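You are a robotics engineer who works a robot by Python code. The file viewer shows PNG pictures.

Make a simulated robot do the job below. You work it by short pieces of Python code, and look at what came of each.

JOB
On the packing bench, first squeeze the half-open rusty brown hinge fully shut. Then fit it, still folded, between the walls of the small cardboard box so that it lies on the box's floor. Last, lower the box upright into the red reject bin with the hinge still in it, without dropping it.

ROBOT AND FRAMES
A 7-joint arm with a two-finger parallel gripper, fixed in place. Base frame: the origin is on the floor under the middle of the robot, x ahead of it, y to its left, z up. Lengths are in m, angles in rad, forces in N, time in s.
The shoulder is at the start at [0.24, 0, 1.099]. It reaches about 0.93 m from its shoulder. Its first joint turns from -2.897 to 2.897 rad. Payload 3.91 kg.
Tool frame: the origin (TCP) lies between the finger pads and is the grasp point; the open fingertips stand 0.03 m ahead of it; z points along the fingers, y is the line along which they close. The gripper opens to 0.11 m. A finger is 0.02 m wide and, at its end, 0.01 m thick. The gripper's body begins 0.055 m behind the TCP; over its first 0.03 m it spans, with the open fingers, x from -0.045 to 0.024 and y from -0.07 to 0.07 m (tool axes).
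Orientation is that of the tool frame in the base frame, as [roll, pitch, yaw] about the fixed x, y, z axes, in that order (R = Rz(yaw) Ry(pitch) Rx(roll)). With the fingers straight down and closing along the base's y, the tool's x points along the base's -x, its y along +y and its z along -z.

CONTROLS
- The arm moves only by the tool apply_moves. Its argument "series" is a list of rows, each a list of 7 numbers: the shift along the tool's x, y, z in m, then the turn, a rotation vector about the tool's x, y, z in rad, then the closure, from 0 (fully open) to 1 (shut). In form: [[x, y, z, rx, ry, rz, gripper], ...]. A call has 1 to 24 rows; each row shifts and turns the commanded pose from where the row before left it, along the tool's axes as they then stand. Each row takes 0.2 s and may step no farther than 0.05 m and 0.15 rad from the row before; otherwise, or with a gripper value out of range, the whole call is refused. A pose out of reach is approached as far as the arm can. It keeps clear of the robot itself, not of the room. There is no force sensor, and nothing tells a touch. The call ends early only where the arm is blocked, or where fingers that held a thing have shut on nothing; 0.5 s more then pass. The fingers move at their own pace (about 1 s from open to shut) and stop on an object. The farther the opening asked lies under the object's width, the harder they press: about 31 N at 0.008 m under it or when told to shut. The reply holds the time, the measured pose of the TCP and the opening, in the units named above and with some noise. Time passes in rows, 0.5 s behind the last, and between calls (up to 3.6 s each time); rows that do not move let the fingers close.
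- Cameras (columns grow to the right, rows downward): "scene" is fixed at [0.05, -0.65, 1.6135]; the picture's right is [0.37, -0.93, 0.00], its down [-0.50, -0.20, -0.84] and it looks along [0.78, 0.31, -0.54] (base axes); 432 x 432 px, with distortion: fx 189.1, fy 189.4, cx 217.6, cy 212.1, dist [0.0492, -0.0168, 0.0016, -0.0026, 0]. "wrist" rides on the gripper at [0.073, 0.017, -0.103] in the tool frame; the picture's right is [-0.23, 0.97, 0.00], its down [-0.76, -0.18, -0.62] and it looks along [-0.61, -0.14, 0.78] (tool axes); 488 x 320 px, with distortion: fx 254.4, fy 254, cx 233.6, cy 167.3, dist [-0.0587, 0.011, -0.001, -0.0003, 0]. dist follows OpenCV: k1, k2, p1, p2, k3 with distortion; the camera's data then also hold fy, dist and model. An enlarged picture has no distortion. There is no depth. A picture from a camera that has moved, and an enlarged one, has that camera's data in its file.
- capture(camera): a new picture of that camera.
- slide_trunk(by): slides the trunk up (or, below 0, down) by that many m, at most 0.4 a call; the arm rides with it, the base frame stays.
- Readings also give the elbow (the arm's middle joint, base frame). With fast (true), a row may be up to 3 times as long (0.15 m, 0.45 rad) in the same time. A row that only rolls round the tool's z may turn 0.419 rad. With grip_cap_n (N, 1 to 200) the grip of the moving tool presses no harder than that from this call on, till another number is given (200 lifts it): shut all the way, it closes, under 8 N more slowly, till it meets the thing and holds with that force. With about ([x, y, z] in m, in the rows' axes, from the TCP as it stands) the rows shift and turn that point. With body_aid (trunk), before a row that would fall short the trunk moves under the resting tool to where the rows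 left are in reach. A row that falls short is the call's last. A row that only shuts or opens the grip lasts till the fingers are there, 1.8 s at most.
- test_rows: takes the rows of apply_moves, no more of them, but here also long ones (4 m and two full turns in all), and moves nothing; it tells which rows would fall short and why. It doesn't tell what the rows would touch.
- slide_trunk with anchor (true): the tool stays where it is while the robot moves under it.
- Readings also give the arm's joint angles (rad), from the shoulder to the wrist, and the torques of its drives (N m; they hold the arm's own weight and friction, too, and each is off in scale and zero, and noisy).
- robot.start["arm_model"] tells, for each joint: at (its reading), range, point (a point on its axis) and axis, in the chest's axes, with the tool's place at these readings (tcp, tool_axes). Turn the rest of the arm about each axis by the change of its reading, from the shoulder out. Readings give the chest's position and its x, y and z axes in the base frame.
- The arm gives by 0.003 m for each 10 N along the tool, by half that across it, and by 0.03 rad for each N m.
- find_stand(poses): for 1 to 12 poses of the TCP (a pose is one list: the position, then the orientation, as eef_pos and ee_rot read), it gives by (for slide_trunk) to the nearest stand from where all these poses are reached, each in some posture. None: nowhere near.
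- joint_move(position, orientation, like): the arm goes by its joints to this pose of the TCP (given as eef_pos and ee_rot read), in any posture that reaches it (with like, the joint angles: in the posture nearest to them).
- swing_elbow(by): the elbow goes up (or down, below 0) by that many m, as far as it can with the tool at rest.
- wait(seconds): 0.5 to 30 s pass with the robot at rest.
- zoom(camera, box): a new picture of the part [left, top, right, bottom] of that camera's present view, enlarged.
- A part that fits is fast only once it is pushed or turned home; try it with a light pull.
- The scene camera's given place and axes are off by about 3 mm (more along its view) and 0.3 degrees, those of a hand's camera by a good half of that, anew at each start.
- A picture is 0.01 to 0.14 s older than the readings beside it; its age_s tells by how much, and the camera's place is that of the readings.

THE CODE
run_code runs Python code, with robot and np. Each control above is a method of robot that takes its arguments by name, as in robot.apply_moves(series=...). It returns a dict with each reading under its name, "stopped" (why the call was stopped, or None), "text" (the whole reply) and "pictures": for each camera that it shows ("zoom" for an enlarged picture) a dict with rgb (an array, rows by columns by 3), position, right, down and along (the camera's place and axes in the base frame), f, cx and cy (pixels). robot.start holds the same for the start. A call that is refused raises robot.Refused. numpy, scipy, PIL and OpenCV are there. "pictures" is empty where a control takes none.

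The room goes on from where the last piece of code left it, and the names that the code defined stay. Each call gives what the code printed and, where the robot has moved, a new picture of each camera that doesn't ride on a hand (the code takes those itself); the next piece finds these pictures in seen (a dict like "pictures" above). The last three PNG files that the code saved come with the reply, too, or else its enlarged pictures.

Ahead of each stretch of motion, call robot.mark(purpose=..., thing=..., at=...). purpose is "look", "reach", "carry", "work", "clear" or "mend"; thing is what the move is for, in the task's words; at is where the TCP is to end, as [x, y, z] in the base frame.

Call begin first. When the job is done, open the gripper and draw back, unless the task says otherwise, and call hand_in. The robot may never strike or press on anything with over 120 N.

Request:
begin()

```text
The code runs in /workdir/runs/start0.
clock: 0.0
eef_pos: [0.5547, -0.0426, 1.2516]
ee_rot: [-3.14, 0.0, -3.14]
gripper_width: 0.1097
joint angles: [-1.004, 2.035, 0.836, 1.895, -2.318, -2.011, -1.248]
joint torques: [-0.37, 10.86, -4.73, -3.74, -0.08, 0.01, -0.06]
elbow: [0.4277, 0.2507, 1.2803]
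trunk travel left (down, up): [-0.614, 0.068]
chest position: [0.1393, 0.0009, 1.0993]
chest axes: [[1.0, 0.0, 0.0], [0.0, 1.0, 0.0], [0.0, 0.0, 1.0]]
at 0 s; pictures: scene
```

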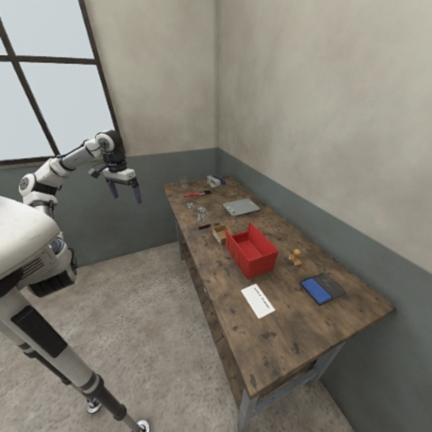

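```python
print(robot.start.keys())
print(robot.start['text'])
print(robot.start['arm_model'])
p=robot.start['pictures']['scene']
print({k:v for k,v in p.items() if k!='rgb'})
from PIL import Image
z1=robot.zoom(camera='scene',box=[160,160,300,300])
z2=robot.zoom(camera='scene',box=[175,190,247,262])
w=robot.capture(camera='wrist')
Image.fromarray(z1['pictures']['zoom']['rgb']).save('z1.png')
Image.fromarray(z2['pictures']['zoom']['rgb']).save('z2.png')
Image.fromarray(w['pictures']['wrist']['rgb']).save('w.png')
print({k:v for k,v in z2['pictures']['zoom'].items() if k!='rgb'}, z2['pictures']['zoom']['rgb'].shape)
print({k:v for k,v in w['pictures']['wrist'].items() if k!='rgb'})
```

```text
dict_keys(['stopped', 'text', 'clock', 'eef_pos', 'ee_rot', 'gripper_width', 'joint angles', 'joint torques', 'elbow', 'trunk travel left (down, up)', 'chest position', 'chest axes', 'pictures', 'arm_model'])
clock: 0.0
eef_pos: [0.5547, -0.0426, 1.2516]
ee_rot: [-3.14, 0.0, -3.14]
gripper_width: 0.1097
joint angles: [-1.004, 2.035, 0.836, 1.895, -2.318, -2.011, -1.248]
joint torques: [-0.37, 10.86, -4.73, -3.74, -0.08, 0.01, -0.06]
elbow: [0.4277, 0.2507, 1.2803]
trunk travel left (down, up): [-0.614, 0.068]
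chest position: [0.1393, 0.0009, 1.0993]
chest axes: [[1.0, 0.0, 0.0], [0.0, 1.0, 0.0], [0.0, 0.0, 1.0]]
{'at': [-1.00322, 2.03453, 0.83584, 1.89613, -2.31867, -2.0101, -1.24878], 'range': [[-2.86234, 2.86234], [-1.15192, 2.16421], [-2.56563, 2.56563], [0.03491, 2.56563], [-2.86234, 2.86234], [-2.00713, 2.00713], [-3.00197, 3.00197]], 'point': [[0.1, 0.0, 0.1], [0.1, 0.0, 0.0], [0.1519, 0.0814, 0.0483], [0.2895, 0.2485, 0.1822], [0.3438, 0.1675, 0.2529], [0.4138, -0.0427, 0.357], [0.4138, -0.0427, 0.287]], 'axis': [[0.0, 0.0, -1.0], [0.8432, -0.5376, 0.0], [0.4809, 0.7542, 0.4472], [0.7438, -0.0808, -0.6635], [0.2862, -0.8586, 0.4254], [-0.9487, -0.3163, 0.0], [0.0, -0.0002, -1.0]], 'slides': [False, False, False, False, False, False, False], 'tcp': [0.4139, -0.0427, 0.152], 'tool_axes': [[-1.0, 0.0003, 0.0], [0.0003, 1.0, -0.0002], [0.0, -0.0002, -1.0]]}
{'position': array([ 0.05  , -0.65  ,  1.6135]), 'right': array([ 0.3718, -0.9283,  0.    ]), 'down': array([-0.4995, -0.2001, -0.8429]), 'along': array([ 0.7825,  0.3134, -0.538 ]), 'f': 189.1, 'cx': 217.6, 'cy': 212.1, 'fy': 189.4, 'dist': array([ 0.0492, -0.0168,  0.0016, -0.0026,  0.    ]), 'model': 'radial', 'age_s': 0.024}
{'position': array([ 0.05  , -0.65  ,  1.6135]), 'right': array([ 0.3718, -0.9283,  0.    ]), 'down': array([-0.4995, -0.2001, -0.8429]), 'along': array([ 0.7825,  0.3134, -0.538 ]), 'f': 1136.9, 'cx': 254.9, 'cy': 133.2, 'age_s': 0.024} (432, 432, 3)
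{'position': array([ 0.4825, -0.0266,  1.3538]), 'right': array([0.2282, 0.9736, 0.    ]), 'down': array([ 0.7611, -0.1784,  0.6236]), 'along': array([ 0.6071, -0.1423, -0.7818]), 'f': 254.4, 'cx': 233.6, 'cy': 167.3, 'fy': 254.0, 'dist': array([-0.0587,  0.011 , -0.001 , -0.0003,  0.    ]), 'model': 'radial', 'age_s': 0.044}
at 0 s; pictures: z1.png, z2.png, w.png
```

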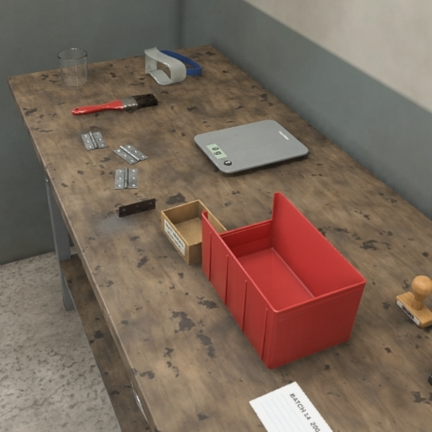

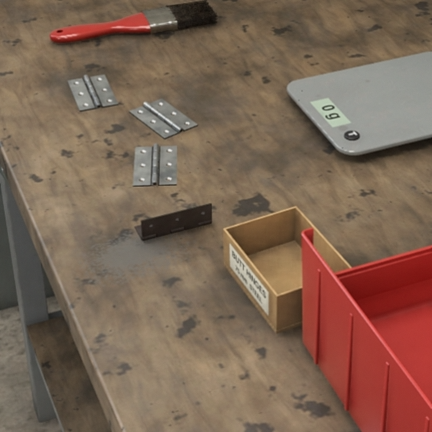

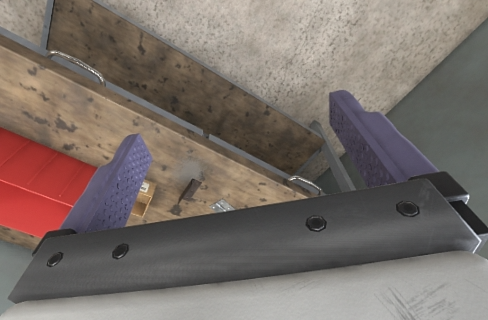

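```python
import cv2
def meta(p): return {k:v for k,v in p.items() if k!='rgb'}
def zoom(cam,box,name=None,scale=2):
    r=robot.zoom(camera=cam,box=box)['pictures']['zoom']
    if name:
        im=Image.fromarray(r['rgb']); im=im.resize((im.width*scale,im.height*scale),Image.BICUBIC); im.save(name)
    return r
zs_h=zoom('scene',[186,209,222,245],'a.png')
zw_h=zoom('wrist',[150,168,231,222],'b.png')
zw_2=zoom('wrist',[100,140,262,246],'c.png')
print(meta(zs_h),zs_h['rgb'].shape);print(meta(zw_h),zw_h['rgb'].shape)
```

```text
{'position': array([ 0.05  , -0.65  ,  1.6135]), 'right': array([ 0.3718, -0.9283,  0.    ]), 'down': array([-0.4995, -0.2001, -0.8429]), 'along': array([ 0.7825,  0.3134, -0.538 ]), 'f': 2276.4, 'cx': 379.2, 'cy': 37.2, 'age_s': 0.024} (432, 432, 3)
{'position': array([ 0.4825, -0.0266,  1.3538]), 'right': array([0.2282, 0.9736, 0.    ]), 'down': array([ 0.7611, -0.1784,  0.6236]), 'along': array([ 0.6071, -0.1423, -0.7818]), 'f': 1495.7, 'cx': 499.7, 'cy': -4.4, 'age_s': 0.044} (321, 488, 3)
at 0 s; pictures: a.png, b.png, c.png
```

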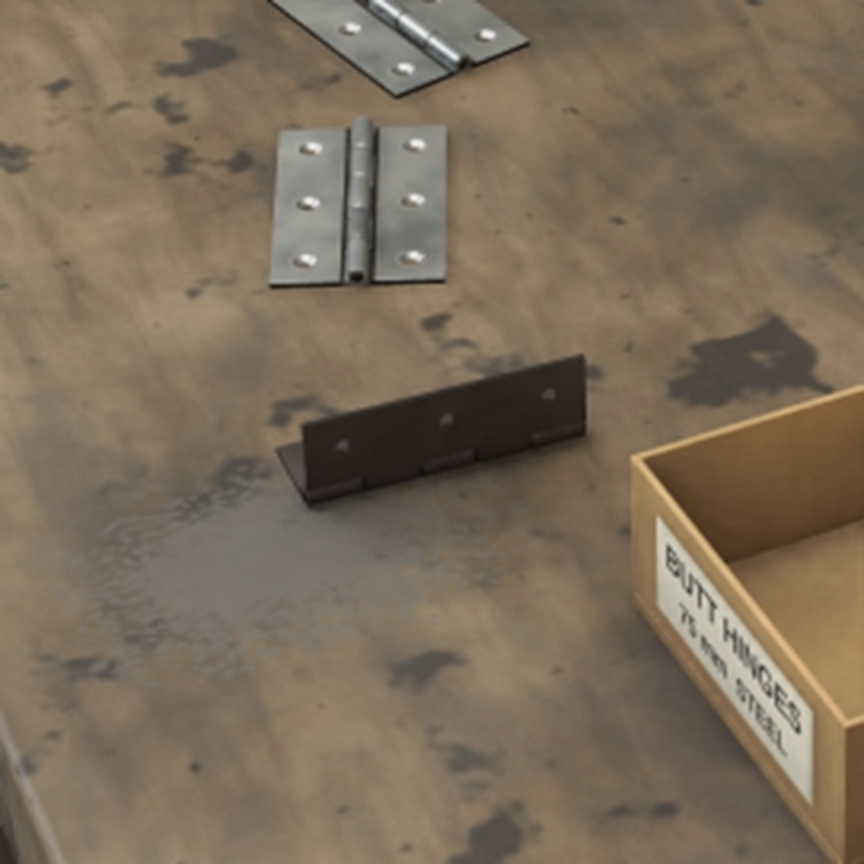

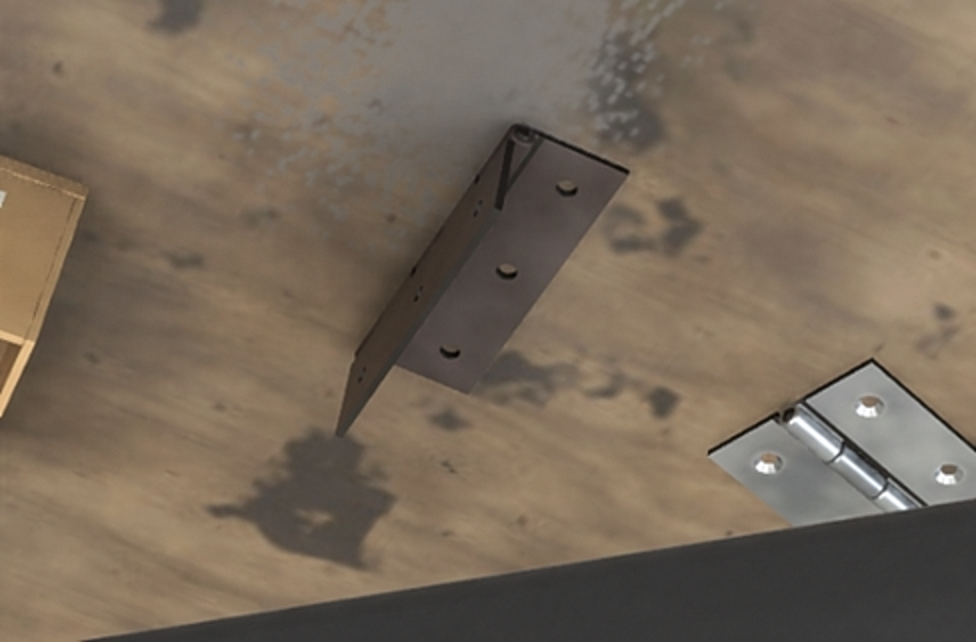

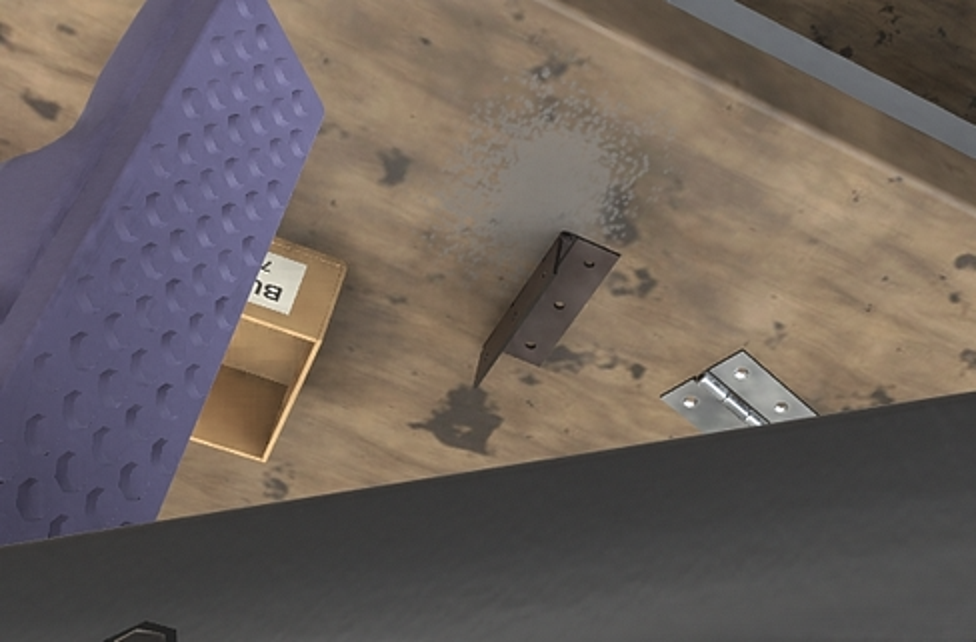

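```python
np.set_printoptions(precision=4,suppress=True)
def ray(p,u,v,s=1):
    # u,v in picture enlarged by s
    u=(u+0.5)/s-0.5; v=(v+0.5)/s-0.5
    fx=p['f']; fy=p.get('fy',fx)
    if 'dist' in p:
        K=np.array([[fx,0,p['cx']],[0,fy,p['cy']],[0,0,1]])
        x,y=cv2.undistortPoints(np.array([[[u,v]]],float),K,np.array(p['dist']))[0,0]
    else: x=(u-p['cx'])/fx; y=(v-p['cy'])/fy
    d=x*np.array(p['right'])+y*np.array(p['down'])+np.array(p['along'])
    return np.array(p['position']),d/np.linalg.norm(d)
def tri(*rays):
    A=np.zeros((3,3));b=np.zeros(3)
    for o,d in rays:
        M=np.eye(3)-np.outer(d,d);A+=M;b+=M@o
    x=np.linalg.solve(A,b)
    return x,[float(np.linalg.norm(np.cross(x-o,d))) for o,d in rays]
def onz(r,z):
    o,d=r; return o+d*(z-o[2])/d[2]
def proj(p,X,s=1):
    X=np.array(X)-p['position']
    x=X@p['right']/(X@p['along']); y=X@p['down']/(X@p['along'])
    fx=p['f']; fy=p.get('fy',fx)
    if 'dist' in p:
        k1,k2,p1,p2,k3=p['dist'];r2=x*x+y*y;q=1+k1*r2+k2*r2*r2+k3*r2**3
        x,y=x*q+2*p1*x*y+p2*(r2+2*x*x), y*q+p1*(r2+2*y*y)+2*p2*x*y
    return np.array([(x*fx+p['cx']+.5)*s-.5,(y*fy+p['cy']+.5)*s-.5])
pairs={'top near':((303,425),(498,209)),'top far':((583,355),(339,436)),'flat near':((276,449),(629,171)),'knuckle near':((308,503),(514,125)),
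'steel1':((271,285),(872,359)),'steel2':((445,281),(708,453)),'spot':((196,571),(58,68)),'box top':((633,457),(33,342))}
for k,(a,b) in pairs.items():
    print(k,*tri(ray(zs_h,*a,2),ray(zw_h,*b,2)))
```

```text
top near [ 0.8424 -0.2099  0.9338] [0.003101441214388714, 0.0031014412143886266]
top far [ 0.8951 -0.2624  0.9336] [0.0030931616642679333, 0.003093161664268169]
flat near [ 0.86   -0.1918  0.9087] [0.0032418424097536555, 0.0032418424097537387]
knuckle near [ 0.8422 -0.2098  0.9096] [0.0031315056775386685, 0.003131505677538711]
steel1 [ 0.9236 -0.158   0.9086] [0.003630722422971736, 0.003630722422971623]
steel2 [ 0.9435 -0.2002  0.9083] [0.0033099308531398092, 0.00330993085313962]
spot [ 0.7426 -0.2419  0.9832] [0.00694003333590314, 0.006940033335903082]
box top [ 0.8399 -0.3     0.9513] [0.0029818451130111186, 0.0029818451130112426]
at 0 s; pictures: none, as the robot has not moved
```

```python
zs_b=zoom('scene',[203,214,239,250],'a.png')
zs_r=zoom('scene',[218,216,286,284],'b.png')
zs_g=zoom('scene',[85,145,149,209],'c.png')
```

```text
at 0 s; pictures: a.png, b.png, c.png
```

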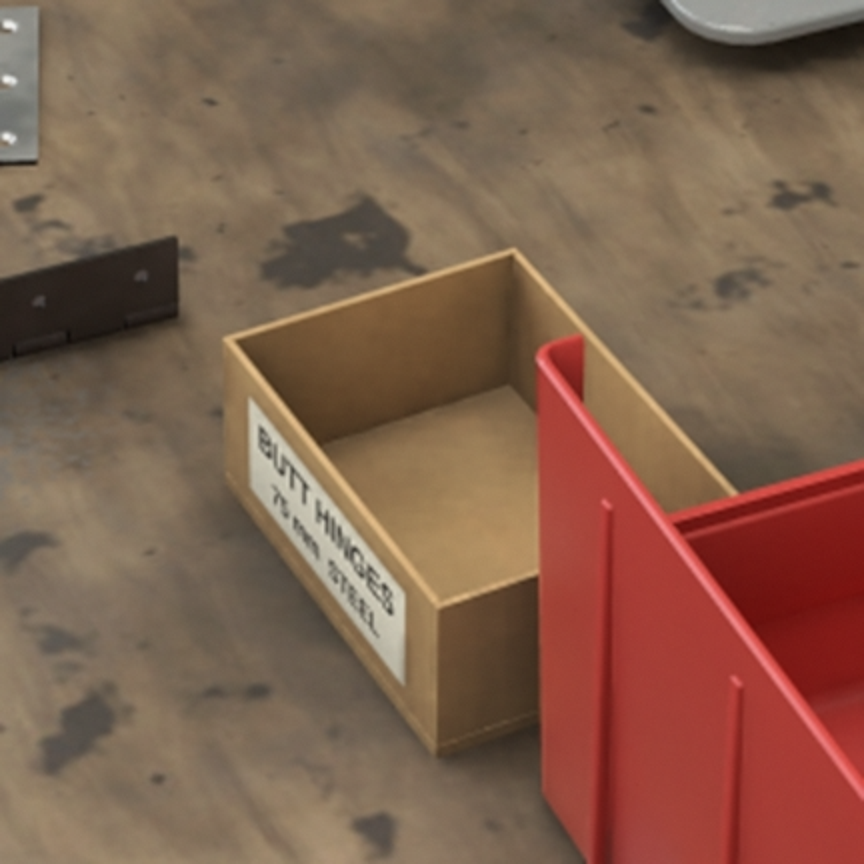

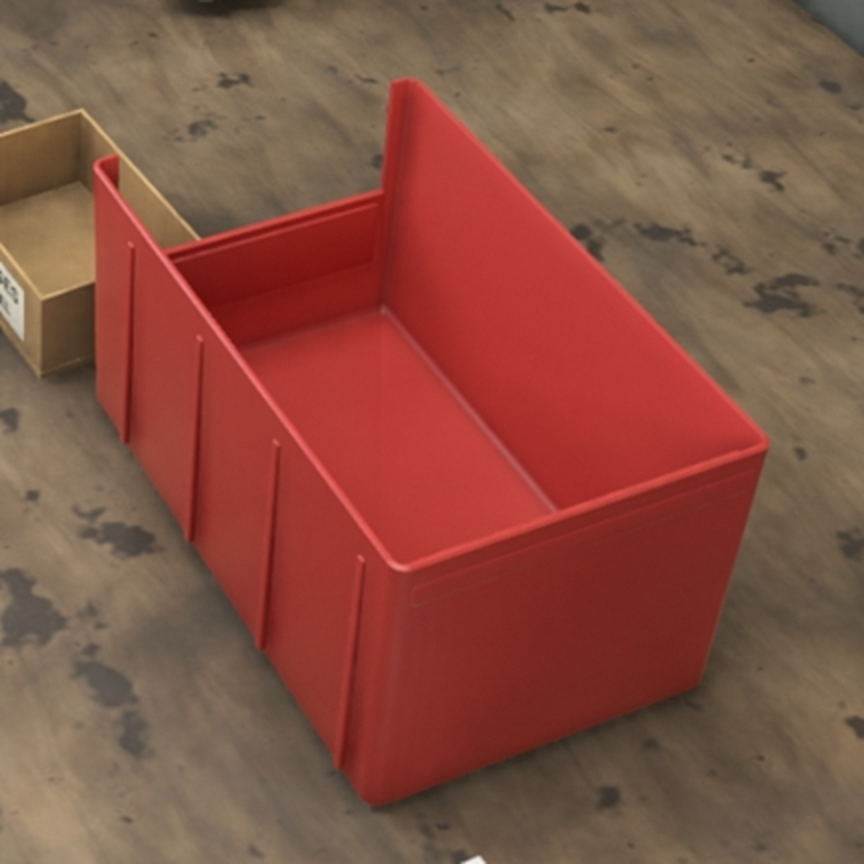

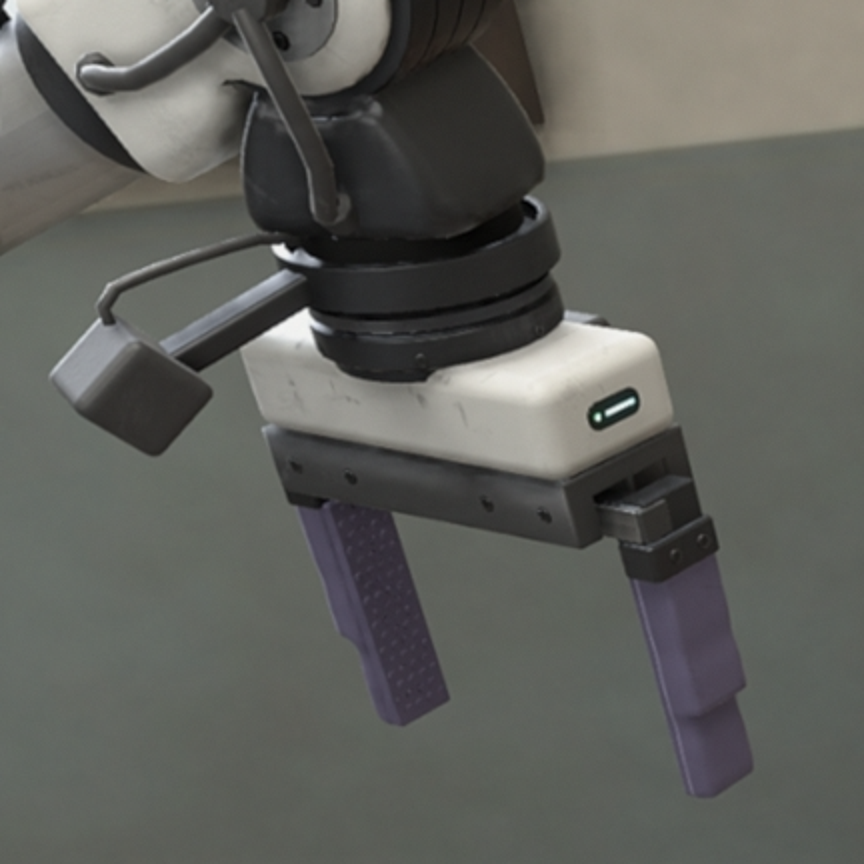

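```python
ZT=0.908
def above(r,xy):
    o,d=r; t=np.dot(np.array(xy[:2])-o[:2],d[:2])/np.dot(d[:2],d[:2]); return o+t*d
b0=onz(ray(zs_b,438,756,2),ZT); t0=above(ray(zs_b,439,607,2),b0); print(b0,t0)
b1=onz(ray(zs_b,227,482,2),ZT); t1=above(ray(zs_b,224,339,2),b1); print(b1,t1)
t2=onz(ray(zs_b,515,248,2),t1[2]);print(t2,np.linalg.norm(t1-t0),np.linalg.norm(t2-t1), np.degrees(np.arctan2(*(t1-t0)[1::-1])),np.degrees(np.arctan2(*(t2-t1)[1::-1])))
r0=onz(ray(zs_r,370,808,2),ZT); q0=above(ray(zs_r,398,574,2),r0); print(r0,q0)
r1=onz(ray(zs_r,703,684,2),ZT); q1=above(ray(zs_r,772,443,2),r1); print(r1,q1)
q2=onz(ray(zs_r,412,76,2),q0[2]);q3=onz(ray(zs_r,91,161,2),q0[2]);print(q2,q3)
print(np.linalg.norm(q1-q0),np.linalg.norm(q2-q1),np.linalg.norm(q3-q2),np.linalg.norm(q0-q3),np.degrees(np.arctan2(*(q3-q0)[1::-1])))
zw_f1=zoom('wrist',[80,120,170,180],'a.png')
zw_f2=zoom('wrist',[310,80,430,160],'b.png')
for P in [[.5547-.01,-.0426+.055,1.2216],[.5547+.01,-.0426+.055,1.2216],[.5547-.01,-.0426+.065,1.2216],[.5547-.01,-.0426-.055,1.2216],[.5547+.01,-.0426-.055,1.2216],[.5547-.01,-.0426-.065,1.2216],[.5547+.01,-.0426-.065,1.2216]]:
    print(P,proj(zs_g,P,2),proj(zw_f1,P,2),proj(zw_f2,P,2))
```

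```text
[ 0.7713 -0.3825  0.908 ] [ 0.7712 -0.3823  0.952 ]
[ 0.8433 -0.2999  0.908 ] [ 0.8432 -0.2998  0.9518]
[ 0.9037 -0.3518  0.9518] 0.10952415072746446 0.07970577140396022 48.88003090778058 -40.71072411392196
[ 0.6093 -0.5672  0.908 ] [ 0.6092 -0.5666  1.0241]
[ 0.7085 -0.6676  0.908 ] [ 0.7083 -0.6717  1.0308]
[ 0.884  -0.5051  1.0241] [ 0.7785 -0.3995  1.0241]
0.1445889900193724 0.2421923382147372 0.14919322787391845 0.23782848842170026 44.62159829021541
[0.5447, 0.012400000000000001, 1.2216] [396.9516 748.3814] [2666.5962 -319.4456] [161.8407  92.551 ]
[0.5647, 0.012400000000000001, 1.2216] [446.7354 719.9392] [2664.6488   22.567 ] [160.4152 342.9025]
[0.5447, 0.022400000000000003, 1.2216] [372.6281 742.5961] [2870.5457 -363.5823] [311.1307  60.2431]
[0.5447, -0.09759999999999999, 1.2216] [677.5598 815.1234] [676.4868 111.2335] [-1294.9098   407.8061]
[0.5647, -0.09759999999999999, 1.2216] [723.9431 784.1072] [822.6433 388.4642] [-1187.924    610.7376]
[0.5447, -0.1076, 1.2216] [704.3189 821.488 ] [515.8071 146.0062] [-1412.5266   433.2595]
[0.5647, -0.1076, 1.2216] [750.3533 790.2206] [672.5411 418.2806] [-1297.7981   632.5631]
at 0 s; pictures: a.png, b.png
```

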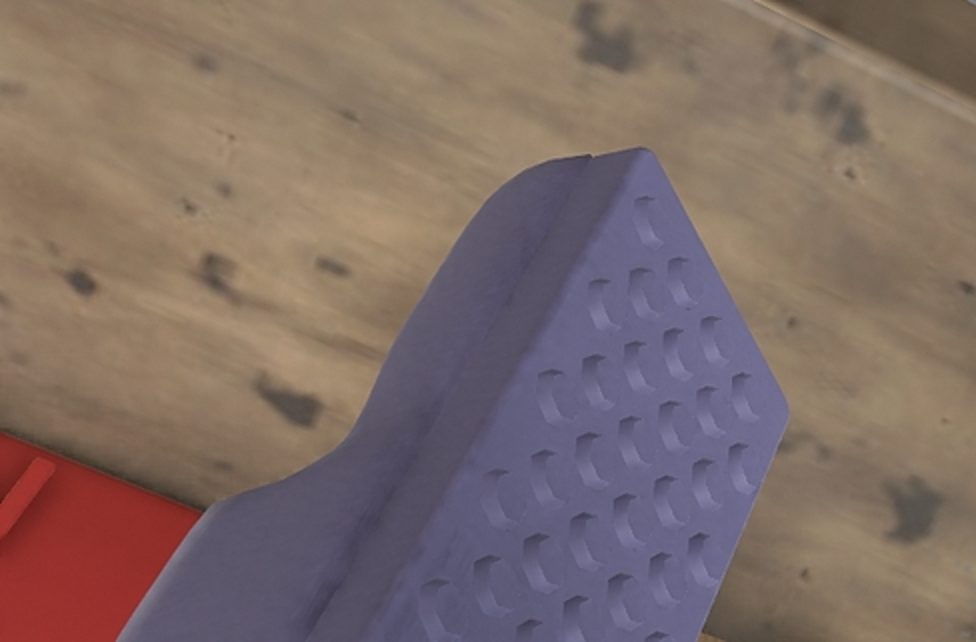

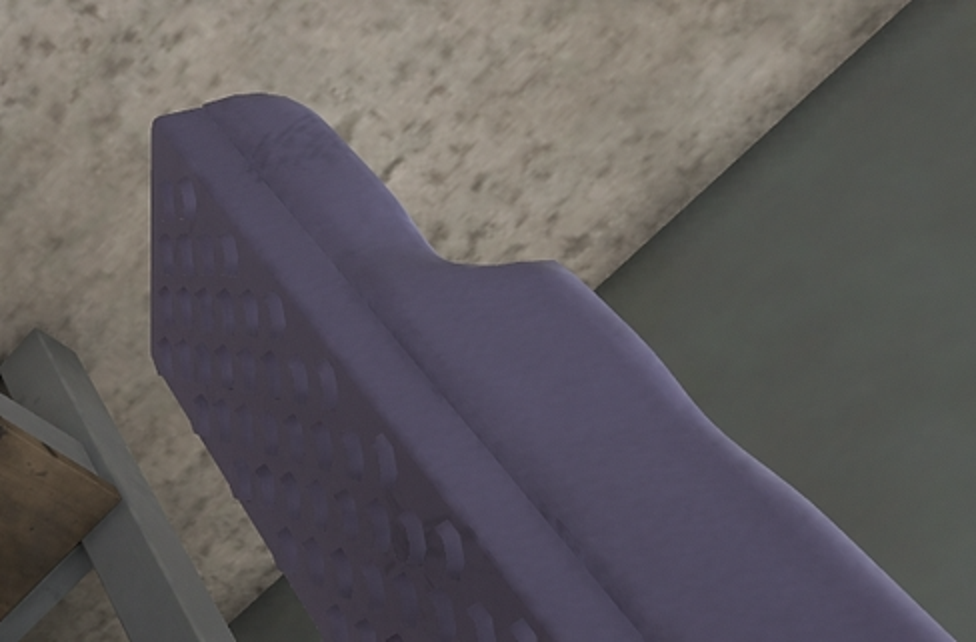

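```python
from scipy.spatial.transform import Rotation as Rot, Slerp
def Rof(r): return Rot.from_euler('xyz',r['ee_rot']).as_matrix()
def toolR(yaw_y,tilt=0,lean=0):
    # yaw_y: heading of tool y (deg); tilt: +y finger lower (deg); lean: body toward +x tool (deg)
    a=np.radians(yaw_y); y=np.array([np.cos(a),np.sin(a),0]); z=np.array([0,0,-1.]); x=np.cross(y,z)
    R=np.c_[x,y,z]
    return R@Rot.from_rotvec([np.radians(tilt),0,0]).as_matrix()@Rot.from_rotvec([0,-np.radians(lean),0]).as_matrix()
cmd={'p':np.array(robot.start['eef_pos']),'R':toolR(90),'g':0.0}
def G(w): return float(np.clip(1-w/0.11,0,1))
def rows_from(poses,start=None):
    s=start or cmd; p,R=s['p'],s['R']; rows=[]
    for q,Q,g in poses:
        rows.append([*map(float,R.T@(q-p)),*map(float,Rot.from_matrix(R.T@Q).as_rotvec()),float(g)]); p,R=q,Q
    return rows
def line(p1,R1,g1,n,start=None,ease=True):
    s=start or cmd; out=[]
    rv=Rot.from_matrix(s['R'].T@R1).as_rotvec()
    for i in range(1,n+1):
        t=i/n
        if ease: t=0.5*t+0.5*(3*t*t-2*t**3)
        out.append((s['p']+(np.array(p1)-s['p'])*t,s['R']@Rot.from_rotvec(rv*t).as_matrix(),s['g']+(g1-s['g'])*t))
    return out
def st(pose): return {'p':pose[0],'R':pose[1],'g':pose[2]}
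print(robot.start['ee_rot'],robot.start['eef_pos'],w['eef_pos'] if 'eef_pos' in w else w.keys())
print(toolR(45,22))
K0=np.array([0.8686,-0.236,0.908]);U=np.array([.7071,.7071,0]);A=np.array([.7071,-.7071,0]);Z=np.array([0,0,1.])
for th in (18,22,26):
  for da in (0,-0.012):
    R=toolR(45,th); tip=K0+U*0.018+Z*0.006+A*da; p=tip-R[:,2]*0.03
    pre=p+Z*0.10-A*0.03-U*0.01
    r=robot.test_rows(series=rows_from([(pre,R,.6),(p,R,.6)]))
    print(th,da,p,np.linalg.norm(p-R[:,2]*.205-np.array([.2393,.0009,1.0993])),r['text'])
```

```text
[-3.14, 0.0, -3.14] [0.5547, -0.0426, 1.2516] dict_keys(['stopped', 'text', 'taken', 'pictures'])
[[-0.7071  0.6556 -0.2649]
 [ 0.7071  0.6556 -0.2649]
 [ 0.     -0.3746 -0.9272]]
18 0 [ 0.8879 -0.2167  0.9425] 0.7156107549113923 every row is in reach
18 -0.012 [ 0.8794 -0.2082  0.9425] 0.7053672726338619 every row is in reach
22 0 [ 0.8893 -0.2153  0.9418] 0.7233852969263012 every row is in reach
22 -0.012 [ 0.8808 -0.2068  0.9418] 0.7132534784823926 every row is in reach
26 0 [ 0.8906 -0.214   0.941 ] 0.7311728806586323 would fall short: row 2 (row 2: the arm is stretched; short by 0.02 m and 0.0 rad; no clear posture reaches the last pose from here; it does with the tool turned by [0.035, -0.489, 0.157] rad about the base axes; with body_aid the robot looks for a place from which the rows are in reach)
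26 -0.012 [ 0.8821 -0.2055  0.941 ] 0.7211504823327255 every row is in reach
at 0 s; pictures: scene
```

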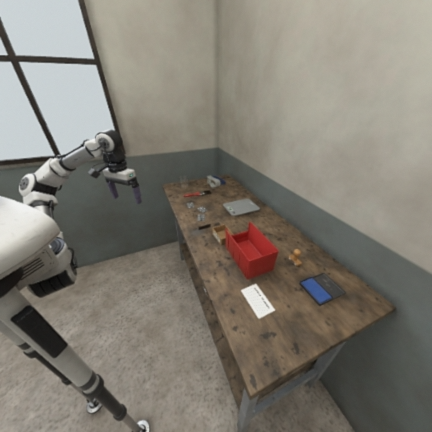

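```python
log=[]
def run(poses,**kw):
    rows=rows_from(poses)
    r=robot.apply_moves(series=rows,**kw)
    cmd.update(st(poses[-1]))
    e=np.array(r['eef_pos'])-cmd['p']; er=Rot.from_matrix(cmd['R'].T@Rof(r)).as_rotvec()
    print('stopped',r['stopped'],'pos',r['eef_pos'],'err',e,'rerr',er,'w',r['gripper_width'])
    print('q',r['joint angles'],'tau',r['joint torques'],'elbow',r['elbow'],'chest',r['chest position'])
    log.append((dict(cmd),{k:v for k,v in r.items() if k!='pictures'}))
    return r
def cap(name=None,cam='wrist',scale=2):
    p=robot.capture(camera=cam)['pictures'][cam]
    if name:
        im=Image.fromarray(p['rgb']); im.resize((im.width*scale,im.height*scale),Image.BICUBIC).save(name)
    return p
def zoom_at(full,X,half,name=None,cam='wrist'):
    c=proj(full,X); H,W=full['rgb'].shape[:2]; hh=half*H/W
    cx=np.clip(c[0],half,W-half); cy=np.clip(c[1],hh,H-hh)
    return zoom(cam,[int(cx-half),int(cy-hh),int(cx+half),int(cy+hh)],name)
w0=w['pictures']['wrist']
robot.mark(purpose='reach',thing='rusty brown hinge',at=[0.881,-0.207,0.945])
R=toolR(45,22)
r=run(line([0.835,-0.18,1.04],R,G(0.06),13))
w1=cap('a.png')
w1z=zoom_at(w1,K0+U*.012,90,'b.png')
print(meta(w1))
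```

```text
stopped None pos [0.8341, -0.18, 1.0395] err [-0.0009  0.     -0.0005] rerr [-0.0034 -0.0025 -0.0009] w 0.0586
q [-0.278, 1.67, 1.333, 0.949, -1.906, -1.843, 0.005] tau [0.17, 21.66, -5.71, 1.23, -0.42, -0.01, -0.01] elbow [0.5934, 0.0655, 1.1402] chest [0.1393, 0.001, 1.0993]
{'position': array([ 0.8202, -0.09  ,  1.1289]), 'right': array([ 0.7991,  0.4806, -0.3611]), 'down': array([ 0.5861, -0.489 ,  0.6461]), 'along': array([ 0.1338, -0.7279, -0.6725]), 'f': 254.4, 'cx': 233.6, 'cy': 167.3, 'fy': 254.0, 'dist': array([-0.0587,  0.011 , -0.001 , -0.0003,  0.    ]), 'model': 'radial', 'age_s': 0.033}
at 4 s; pictures: scene, a.png, b.png
```

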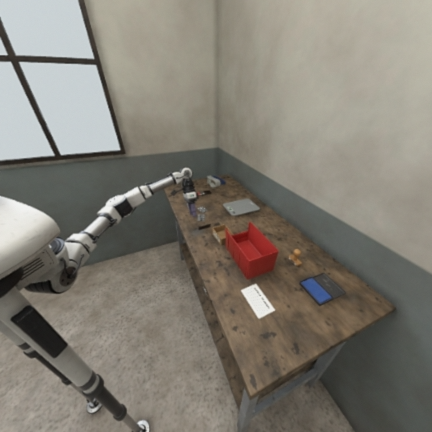

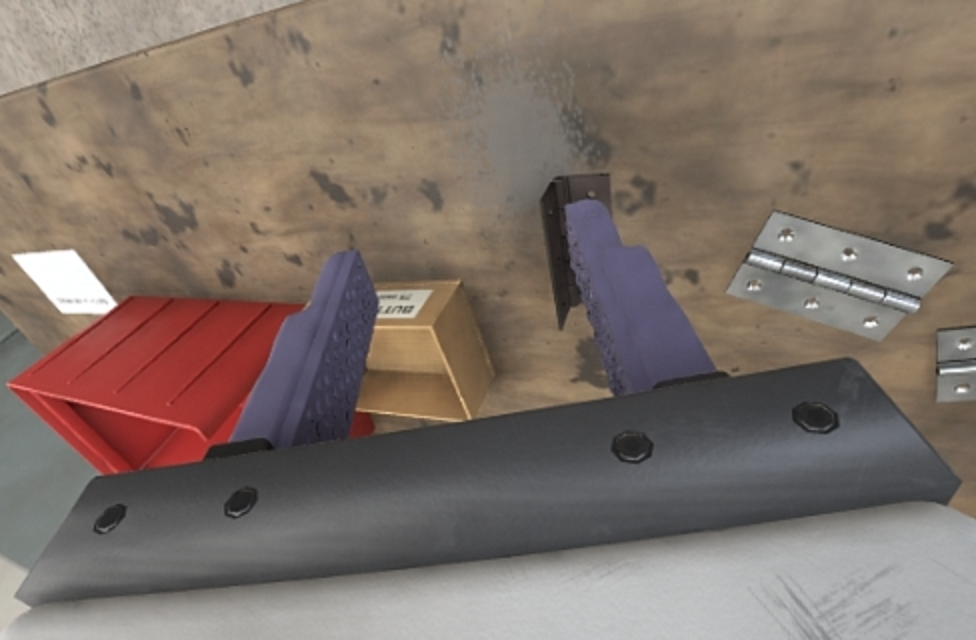

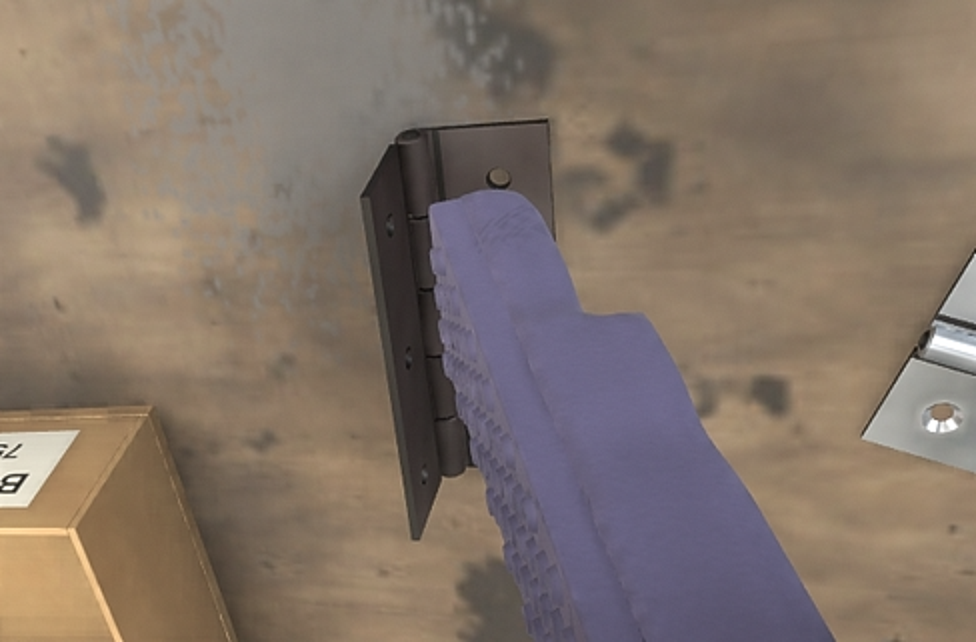

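```python
for i in range(5):
    p=cap(); print(p['position'],p['along'],p['right'])
w1a=zoom('wrist',[100,20,340,177],'a.png')
w1b=zoom('wrist',[250,30,488,186],'b.png')
w1h=zoom('wrist',[250,75,331,128],'c.png')
w1f=zoom('wrist',[140,110,221,163])
w1box=zoom('wrist',[130,120,280,218])
s1=zoom('scene',[170,180,242,252])
s1b=zoom('scene',[180,215,252,287])
s1g=zoom('scene',[172,180,208,216])
```

```text
[ 0.8202 -0.09    1.1289] [ 0.1338 -0.7279 -0.6725] [ 0.7991  0.4806 -0.3611]
[ 0.8202 -0.09    1.1289] [ 0.1338 -0.7279 -0.6725] [ 0.7991  0.4806 -0.3611]
[ 0.8202 -0.09    1.1289] [ 0.1338 -0.7279 -0.6725] [ 0.7991  0.4806 -0.3611]
[ 0.8202 -0.09    1.1289] [ 0.1338 -0.7279 -0.6725] [ 0.7991  0.4806 -0.3611]
[ 0.8202 -0.09    1.1289] [ 0.1338 -0.7279 -0.6725] [ 0.7991  0.4806 -0.3611]
at 4 s; pictures: a.png, b.png, c.png
```

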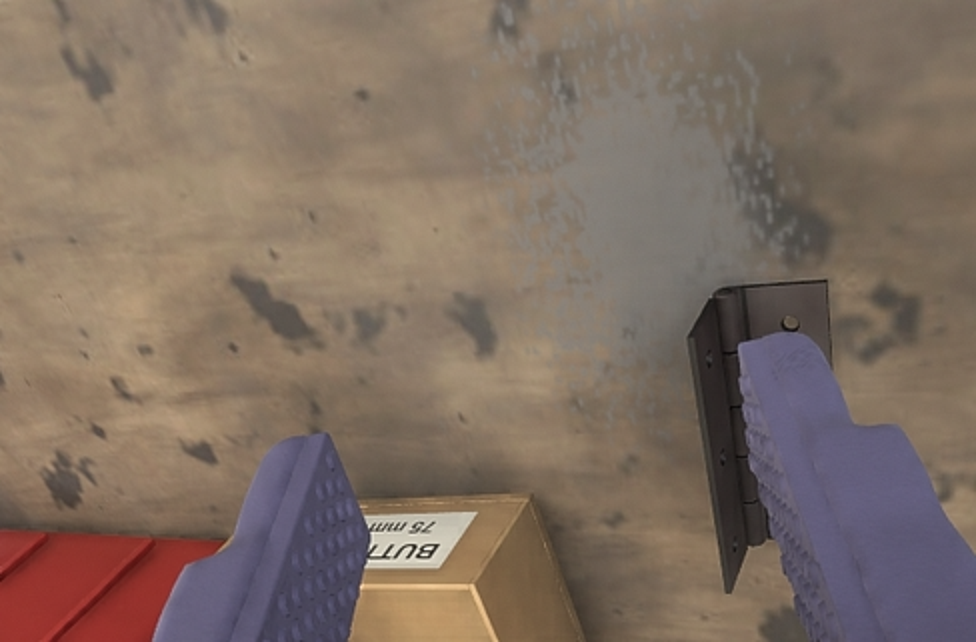

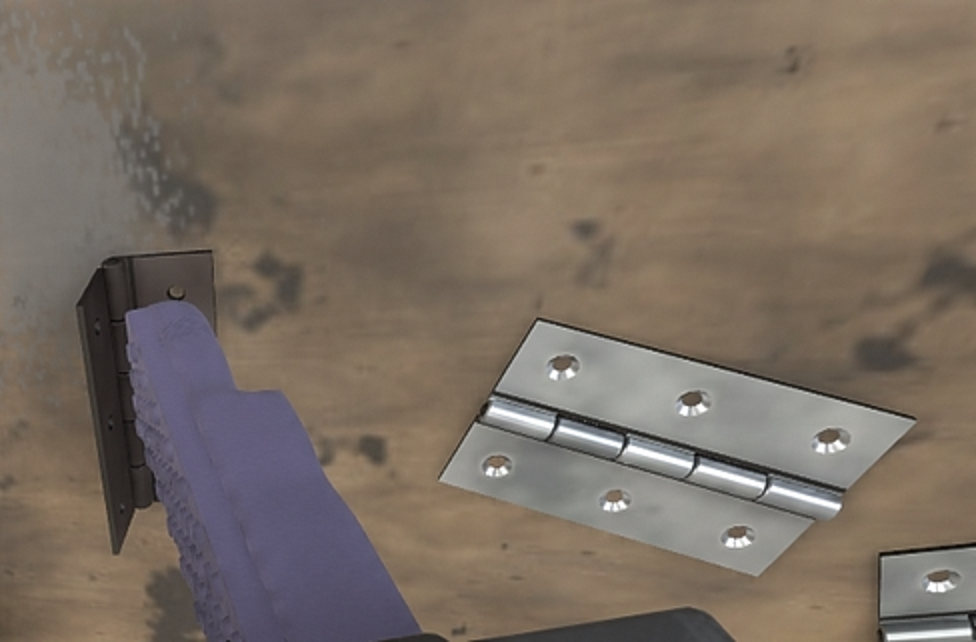

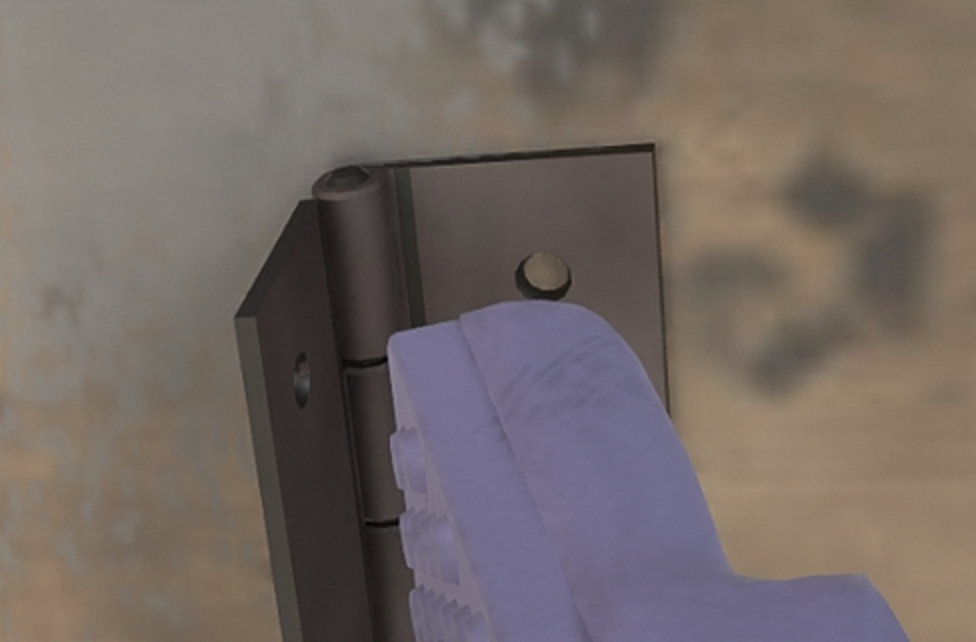

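```python
from scipy.optimize import least_squares
RES=0.0004; X0,Y0=0.68,-0.46; NX,NY=850,1050
def ortho(p,z):
    xs=X0+RES*np.arange(NX); ys=Y0+RES*np.arange(NY)
    P=np.stack(np.meshgrid(xs,ys)+[np.full((NY,NX),z)] if isinstance(np.meshgrid(xs,ys),list) else list(np.meshgrid(xs,ys))+[np.full((NY,NX),z)],-1)
    uv=proj(p,P.reshape(-1,3)).T.reshape(NY,NX,2).astype(np.float32)
    im=cv2.remap(p['rgb'],uv[...,0],uv[...,1],cv2.INTER_CUBIC)
    H,W=p['rgb'].shape[:2]
    ok=(uv[...,0]>2)&(uv[...,0]<W-3)&(uv[...,1]>2)&(uv[...,1]<H-3)&(((P-p['position'])@p['along'])>0.02)
    return im,ok
def bp(im):
    g=np.log(cv2.cvtColor(im,cv2.COLOR_RGB2GRAY).astype(np.float32)+10)
    return cv2.GaussianBlur(g,(0,0),2)-cv2.GaussianBlur(g,(0,0),10)
def woodmask(im):
    f=cv2.GaussianBlur(im,(0,0),1.5).astype(float); r,g,b=f[...,0],f[...,1],f[...,2]
    return (b<r+2)&(r<1.45*g)&(g>45)&(g<175)
def match(pa,pb,z=0.908,h=22,S=24,thr=0.88):
    ia,oa=ortho(pa,z); ib,ob=ortho(pb,z); oa&=woodmask(ia); ob&=woodmask(ib)
    ga,gb=bp(ia),bp(ib)
    m=cv2.erode((oa&ob).astype(np.uint8),np.ones((2*h+9,2*h+9),np.uint8)); m[:h+S+1]=0;m[-h-S-1:]=0;m[:,:h+S+1]=0;m[:,-h-S-1:]=0
    pts=cv2.goodFeaturesToTrack(ga,80,0.02,25,mask=m,blockSize=15)
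    out=[]
    if pts is None: return out
    for x,y in pts[:,0].astype(int):
        c=cv2.matchTemplate(gb[y-h-S:y+h+S+1,x-h-S:x+h+S+1],ga[y-h:y+h+1,x-h:x+h+1],cv2.TM_CCOEFF_NORMED)
        _,mx,_,(i,j)=cv2.minMaxLoc(c)
        if mx<thr or min(i,j)==0 or max(i,j)==2*S: continue
        di=0.5*(c[j,i-1]-c[j,i+1])/(c[j,i-1]-2*c[j,i]+c[j,i+1]); dj=0.5*(c[j-1,i]-c[j+1,i])/(c[j-1,i]-2*c[j,i]+c[j+1,i])
        Pa=np.array([X0+RES*x,Y0+RES*y,z]); Pb=Pa+RES*np.array([i+di-S,j+dj-S,0])
        out.append((camdir(pa,Pa),camdir(pb,Pb),Pa,Pb-Pa))
    return out
def Rc(p):
    M=np.c_[p['right'],p['down'],p['along']]; u,_,v=np.linalg.svd(M); return u@v
def camdir(p,P):
    d=np.c_[p['right'],p['down'],p['along']].T@(P-p['position']); return d/np.linalg.norm(d)
views={'s':zs_h,'w0':w0,'w1':w1}
M=[]
def addm(na,la,nb,lb,**kw):
    for pa in la:
        for pb in lb:
            m=match(pa,pb,**kw)
            if m: print(na,nb,len(m),np.median([x[3] for x in m],0))
            M.extend([(na,nb,x[0],x[1]) for x in m])
addm('w1',[w1a,w1b],'w0',[zw_2,zw_h,zw_f1])
addm('w1',[w1a,w1b],'s',[s1,s1b])
addm('w0',[zw_2,zw_f1],'s',[s1,s1b])
print(len(M))
```

```text
w1 w0 30 [-0.003  -0.0032  0.    ]
w1 w0 12 [-0.0024 -0.0034  0.    ]
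w1 w0 8 [-0.0042 -0.0037  0.    ]
w1 w0 16 [-0.0023 -0.0024  0.    ]
w1 w0 9 [-0.0022 -0.0025  0.    ]
w1 s 44 [ 0.0023 -0.0056  0.    ]
w1 s 43 [ 0.002  -0.0058  0.    ]
w1 s 11 [ 0.0065 -0.0025  0.    ]
w1 s 10 [ 0.0066 -0.0023  0.    ]
w0 s 26 [ 0.0077 -0.0005  0.    ]
w0 s 21 [ 0.0075 -0.0003  0.    ]
w0 s 13 [ 0.0059 -0.0018  0.    ]
w0 s 11 [ 0.0056 -0.0017  0.    ]
254
at 4 s; pictures: none, as the robot has not moved
```

```python
r1_=log[0][1]; Rt=Rof(r1_); 
Rct=Rt.T@Rc(w1); pct=Rt.T@(w1['position']-np.array(r1_['eef_pos'])); print(pct,Rct)
Rt0=Rof(robot.start); print(Rt0.T@(w0['position']-np.array(robot.start['eef_pos'])),Rt0.T@Rc(w0))
def pixdir(p,u,v,s=2):
    o,d=ray(p,u,v,s); return camdir(p,o+d)
FO=[(pixdir(zw_f1,650,146),(1,-1,.1097)),(pixdir(zw_f1,791,412),(-1,-1,.1097)),(pixdir(zw_f2,152,117),(1,1,.1097)),(pixdir(zw_f2,151,358),(-1,1,.1097)),
    (pixdir(w1h,386,334),(1,1,.0588)),(pixdir(w1a,327,431),(1,-1,.0588)),(pixdir(w1a,370,534),(-1,-1,.0588))]
def unpack(x,names):
    cams={}
    cams['s']=(views['s']['position']+x[7:10],Rot.from_rotvec(x[10:13]).as_matrix()@Rc(views['s']))
    for i,n in enumerate(names):
        cams[n]=wristcam(views[n],x,x[16+6*i:22+6*i])
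    return cams
def wristcam(p,x,e=np.zeros(6)):
    Rt=Rc(p)@Rct.T; pt=p['position']-Rt@pct
    Rt=Rot.from_rotvec(e[3:]).as_matrix()@Rt; pt=pt+e[:3]
    return pt+Rt@(pct+x[1:4]), Rt@Rot.from_rotvec(x[4:7]).as_matrix()@Rct
def BA(sp=0.0004,sr=0.0015):
    names=[n for n in views if n!='s']
    groups={}
    for a,b,da,db in M: groups.setdefault((a,b),[]).append(np.r_[da,db])
    groups={k:np.array(v) for k,v in groups.items()}
    def res(x):
        cams=unpack(x,names); out=[]
        for (a,b),D in groups.items():
            P=[]
            for n,d in ((a,D[:,:3]),(b,D[:,3:])):
                o,R=cams[n]; d=d@R.T; P.append(o[:2]+d[:,:2]*((x[0]-o[2])/d[:,2:3]))
            out.append(((P[0]-P[1])/(0.0004 if 's' in (a,b) else 0.00025)).ravel())
        Rw=Rot.from_rotvec(x[4:7]).as_matrix()@Rct
        for d,(sx,sy,wd) in FO:
            P=np.array([sx*(0.01+x[13]),sy*(wd/2+0.0005+x[14]),0.03+x[15]])-(pct+x[1:4])
            out.append(np.cross(P,Rw@d)/0.0002)
        out+= [x[1:4]/0.002,x[4:7]/0.003,x[7:10]/0.004,x[10:13]/0.005,x[13:16]/0.0004]
        for i in range(len(names)): out+=[x[16+6*i:19+6*i]/sp,x[19+6*i:22+6*i]/sr]
        return np.concatenate(out)
    x0=np.zeros(16+6*len(names));x0[0]=.908
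    s=least_squares(res,x0,loss='soft_l1',f_scale=2,x_scale=1e-3)
    sd=np.sqrt(np.diag(np.linalg.inv(s.jac.T@s.jac)))
    print('z',s.x[0],sd[0],'rms',np.sqrt(np.mean(s.fun**2)));print('wrist',s.x[1:7],sd[1:7]);print('scene',s.x[7:13]);print('finger',s.x[13:16]);print(s.x[16:].reshape(-1,6))
    return s.x,unpack(s.x,names)
xb,cams=BA()
def fix(p,name=None):
    o,R=cams[name] if name else wristcam(p,xb)
    q=dict(p); q.update(position=o,right=R[:,0],down=R[:,1],along=R[:,2]); return q
ZT=xb[0]
def T(*obs): return tri(*[ray(fix(p,n),u,v,2) for p,n,u,v in obs])
print('top near outer',T((zs_h,'s',304,426),(zw_h,'w0',495,208),(w1h,'w1',235,318)))
print('top near inner',T((zw_h,'w0',502,210),(w1h,'w1',257,317)))
print('top far',T((zs_h,'s',584,355),(zw_h,'w0',339,436),(w1z,'w1',415,540)))
print('flat near bottom',T((zw_h,'w0',630,170),(w1h,'w1',654,143)))
print('flat near top',T((zs_h,'s',276,448),(zw_h,'w0',628,175),(w1h,'w1',652,152)))
print('flat far top',onz(ray(fix(zw_h,'w0'),469,394,2),ZT+.002))
print('pin',T((zw_h,'w0',522,132),(w1h,'w1',347,180)))
sa=onz(ray(fix(w1b,'w1'),538,320,2),ZT+.002);sb=onz(ray(fix(w1b,'w1'),915,421,2),ZT+.002);sc=onz(ray(fix(w1b,'w1'),439,480,2),ZT+.002)
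print(np.linalg.norm(sa-sb),np.linalg.norm(sa-sc))
```

```text
[ 0.0732  0.0168 -0.1032] [[-0.2261 -0.7616 -0.6073]
 [ 0.9741 -0.177  -0.1408]
 [-0.0003 -0.6234  0.7819]]
[ 0.0722  0.016  -0.1022] [[-0.2298 -0.7608 -0.6069]
 [ 0.9732 -0.1806 -0.142 ]
 [-0.0016 -0.6233  0.782 ]]
z 0.9012076161307442 0.0007723100317731347 rms 0.9887459114534481
wrist [-0.0001  0.0003  0.001  -0.002   0.0019  0.0002] [0.0004 0.0002 0.0007 0.0012 0.0013 0.0013]
scene [ 0.0022  0.0025 -0.0057 -0.0022  0.004   0.0024]
finger [-0.0003  0.0004 -0.0001]
[[-0.      0.     -0.      0.0014 -0.0002  0.0013]
 [ 0.     -0.0001  0.0001 -0.0005  0.0007 -0.0013]]
top near outer (array([ 0.8411, -0.2088,  0.9273]), [0.00013663378297906208, 0.00011391394464537531, 0.00012477419261001468])
top near inner (array([ 0.8422, -0.2077,  0.927 ]), [3.633881385607208e-05, 3.6338813856063796e-05])
top far (array([ 0.894 , -0.2609,  0.9274]), [7.717727982443838e-05, 0.0001626948896433846, 0.00011927752320296934])
flat near bottom (array([ 0.8594, -0.1899,  0.9014]), [0.00012591164885852817, 0.0001259116488584993])
flat near top (array([ 0.8596, -0.1903,  0.9022]), [0.00019597794388451144, 0.00016411063644589317, 6.0630615353539785e-05])
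flat far top [ 0.9115 -0.2422  0.9032]
pin (array([ 0.8431, -0.207 ,  0.9034]), [7.972994099575583e-05, 7.972994099592531e-05])
0.07392037167732517 0.046362736291073736
at 4 s; pictures: none, as the robot has not moved
```

```python
YAW=45.3; U=np.array([np.cos(np.radians(YAW)),np.sin(np.radians(YAW)),0]); A=np.array([U[1],-U[0],0])
PIN=np.array([0.8431,-0.207,0])+A*0.0372
def poseA(u,h,w_,th,a=-0.008):
    R=toolR(YAW,th); PA=PIN+U*u+A*a+Z*(ZT+h)
    return (PA-R[:,1]*w_/2-R[:,2]*0.03,R,G(w_))
P=poseA(0.026,0.0035+0.008,0.040,22)
ps=line(*P,8)
print(P[0],robot.test_rows(series=rows_from(ps+[poseA(0.026,0.001,0.04,22),poseA(0.02,0.001,0.018,22)]))['text'])
robot.mark(purpose='reach',thing='rusty brown hinge',at=[float(v) for v in poseA(0.026,0.0035,0.040,22)[0]])
r=run(ps)
w2=cap('a.png')
w2a=zoom('wrist',[60,0,300,157])
w2b=zoom('wrist',[250,0,488,156])
w2h=zoom('wrist',[180,40,342,146],'b.png')
s2h=zoom('scene',[186,205,222,241],'c.png')
```

```text
[ 0.877  -0.2143  0.948 ] every row is in reach
stopped None pos [0.8763, -0.2139, 0.946] err [-0.0007  0.0004 -0.002 ] rerr [-0.0024 -0.0004 -0.0037] w 0.04
q [-0.072, 1.574, 1.4, 0.606, -1.808, -1.754, 0.194] tau [-0.64, 23.87, -4.07, 2.36, -0.4, 0.0, -0.12] elbow [0.6034, -0.0093, 1.1079] chest [0.1399, -0.0009, 1.1003]
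at 6 s; pictures: scene, a.png, b.png, c.png
```

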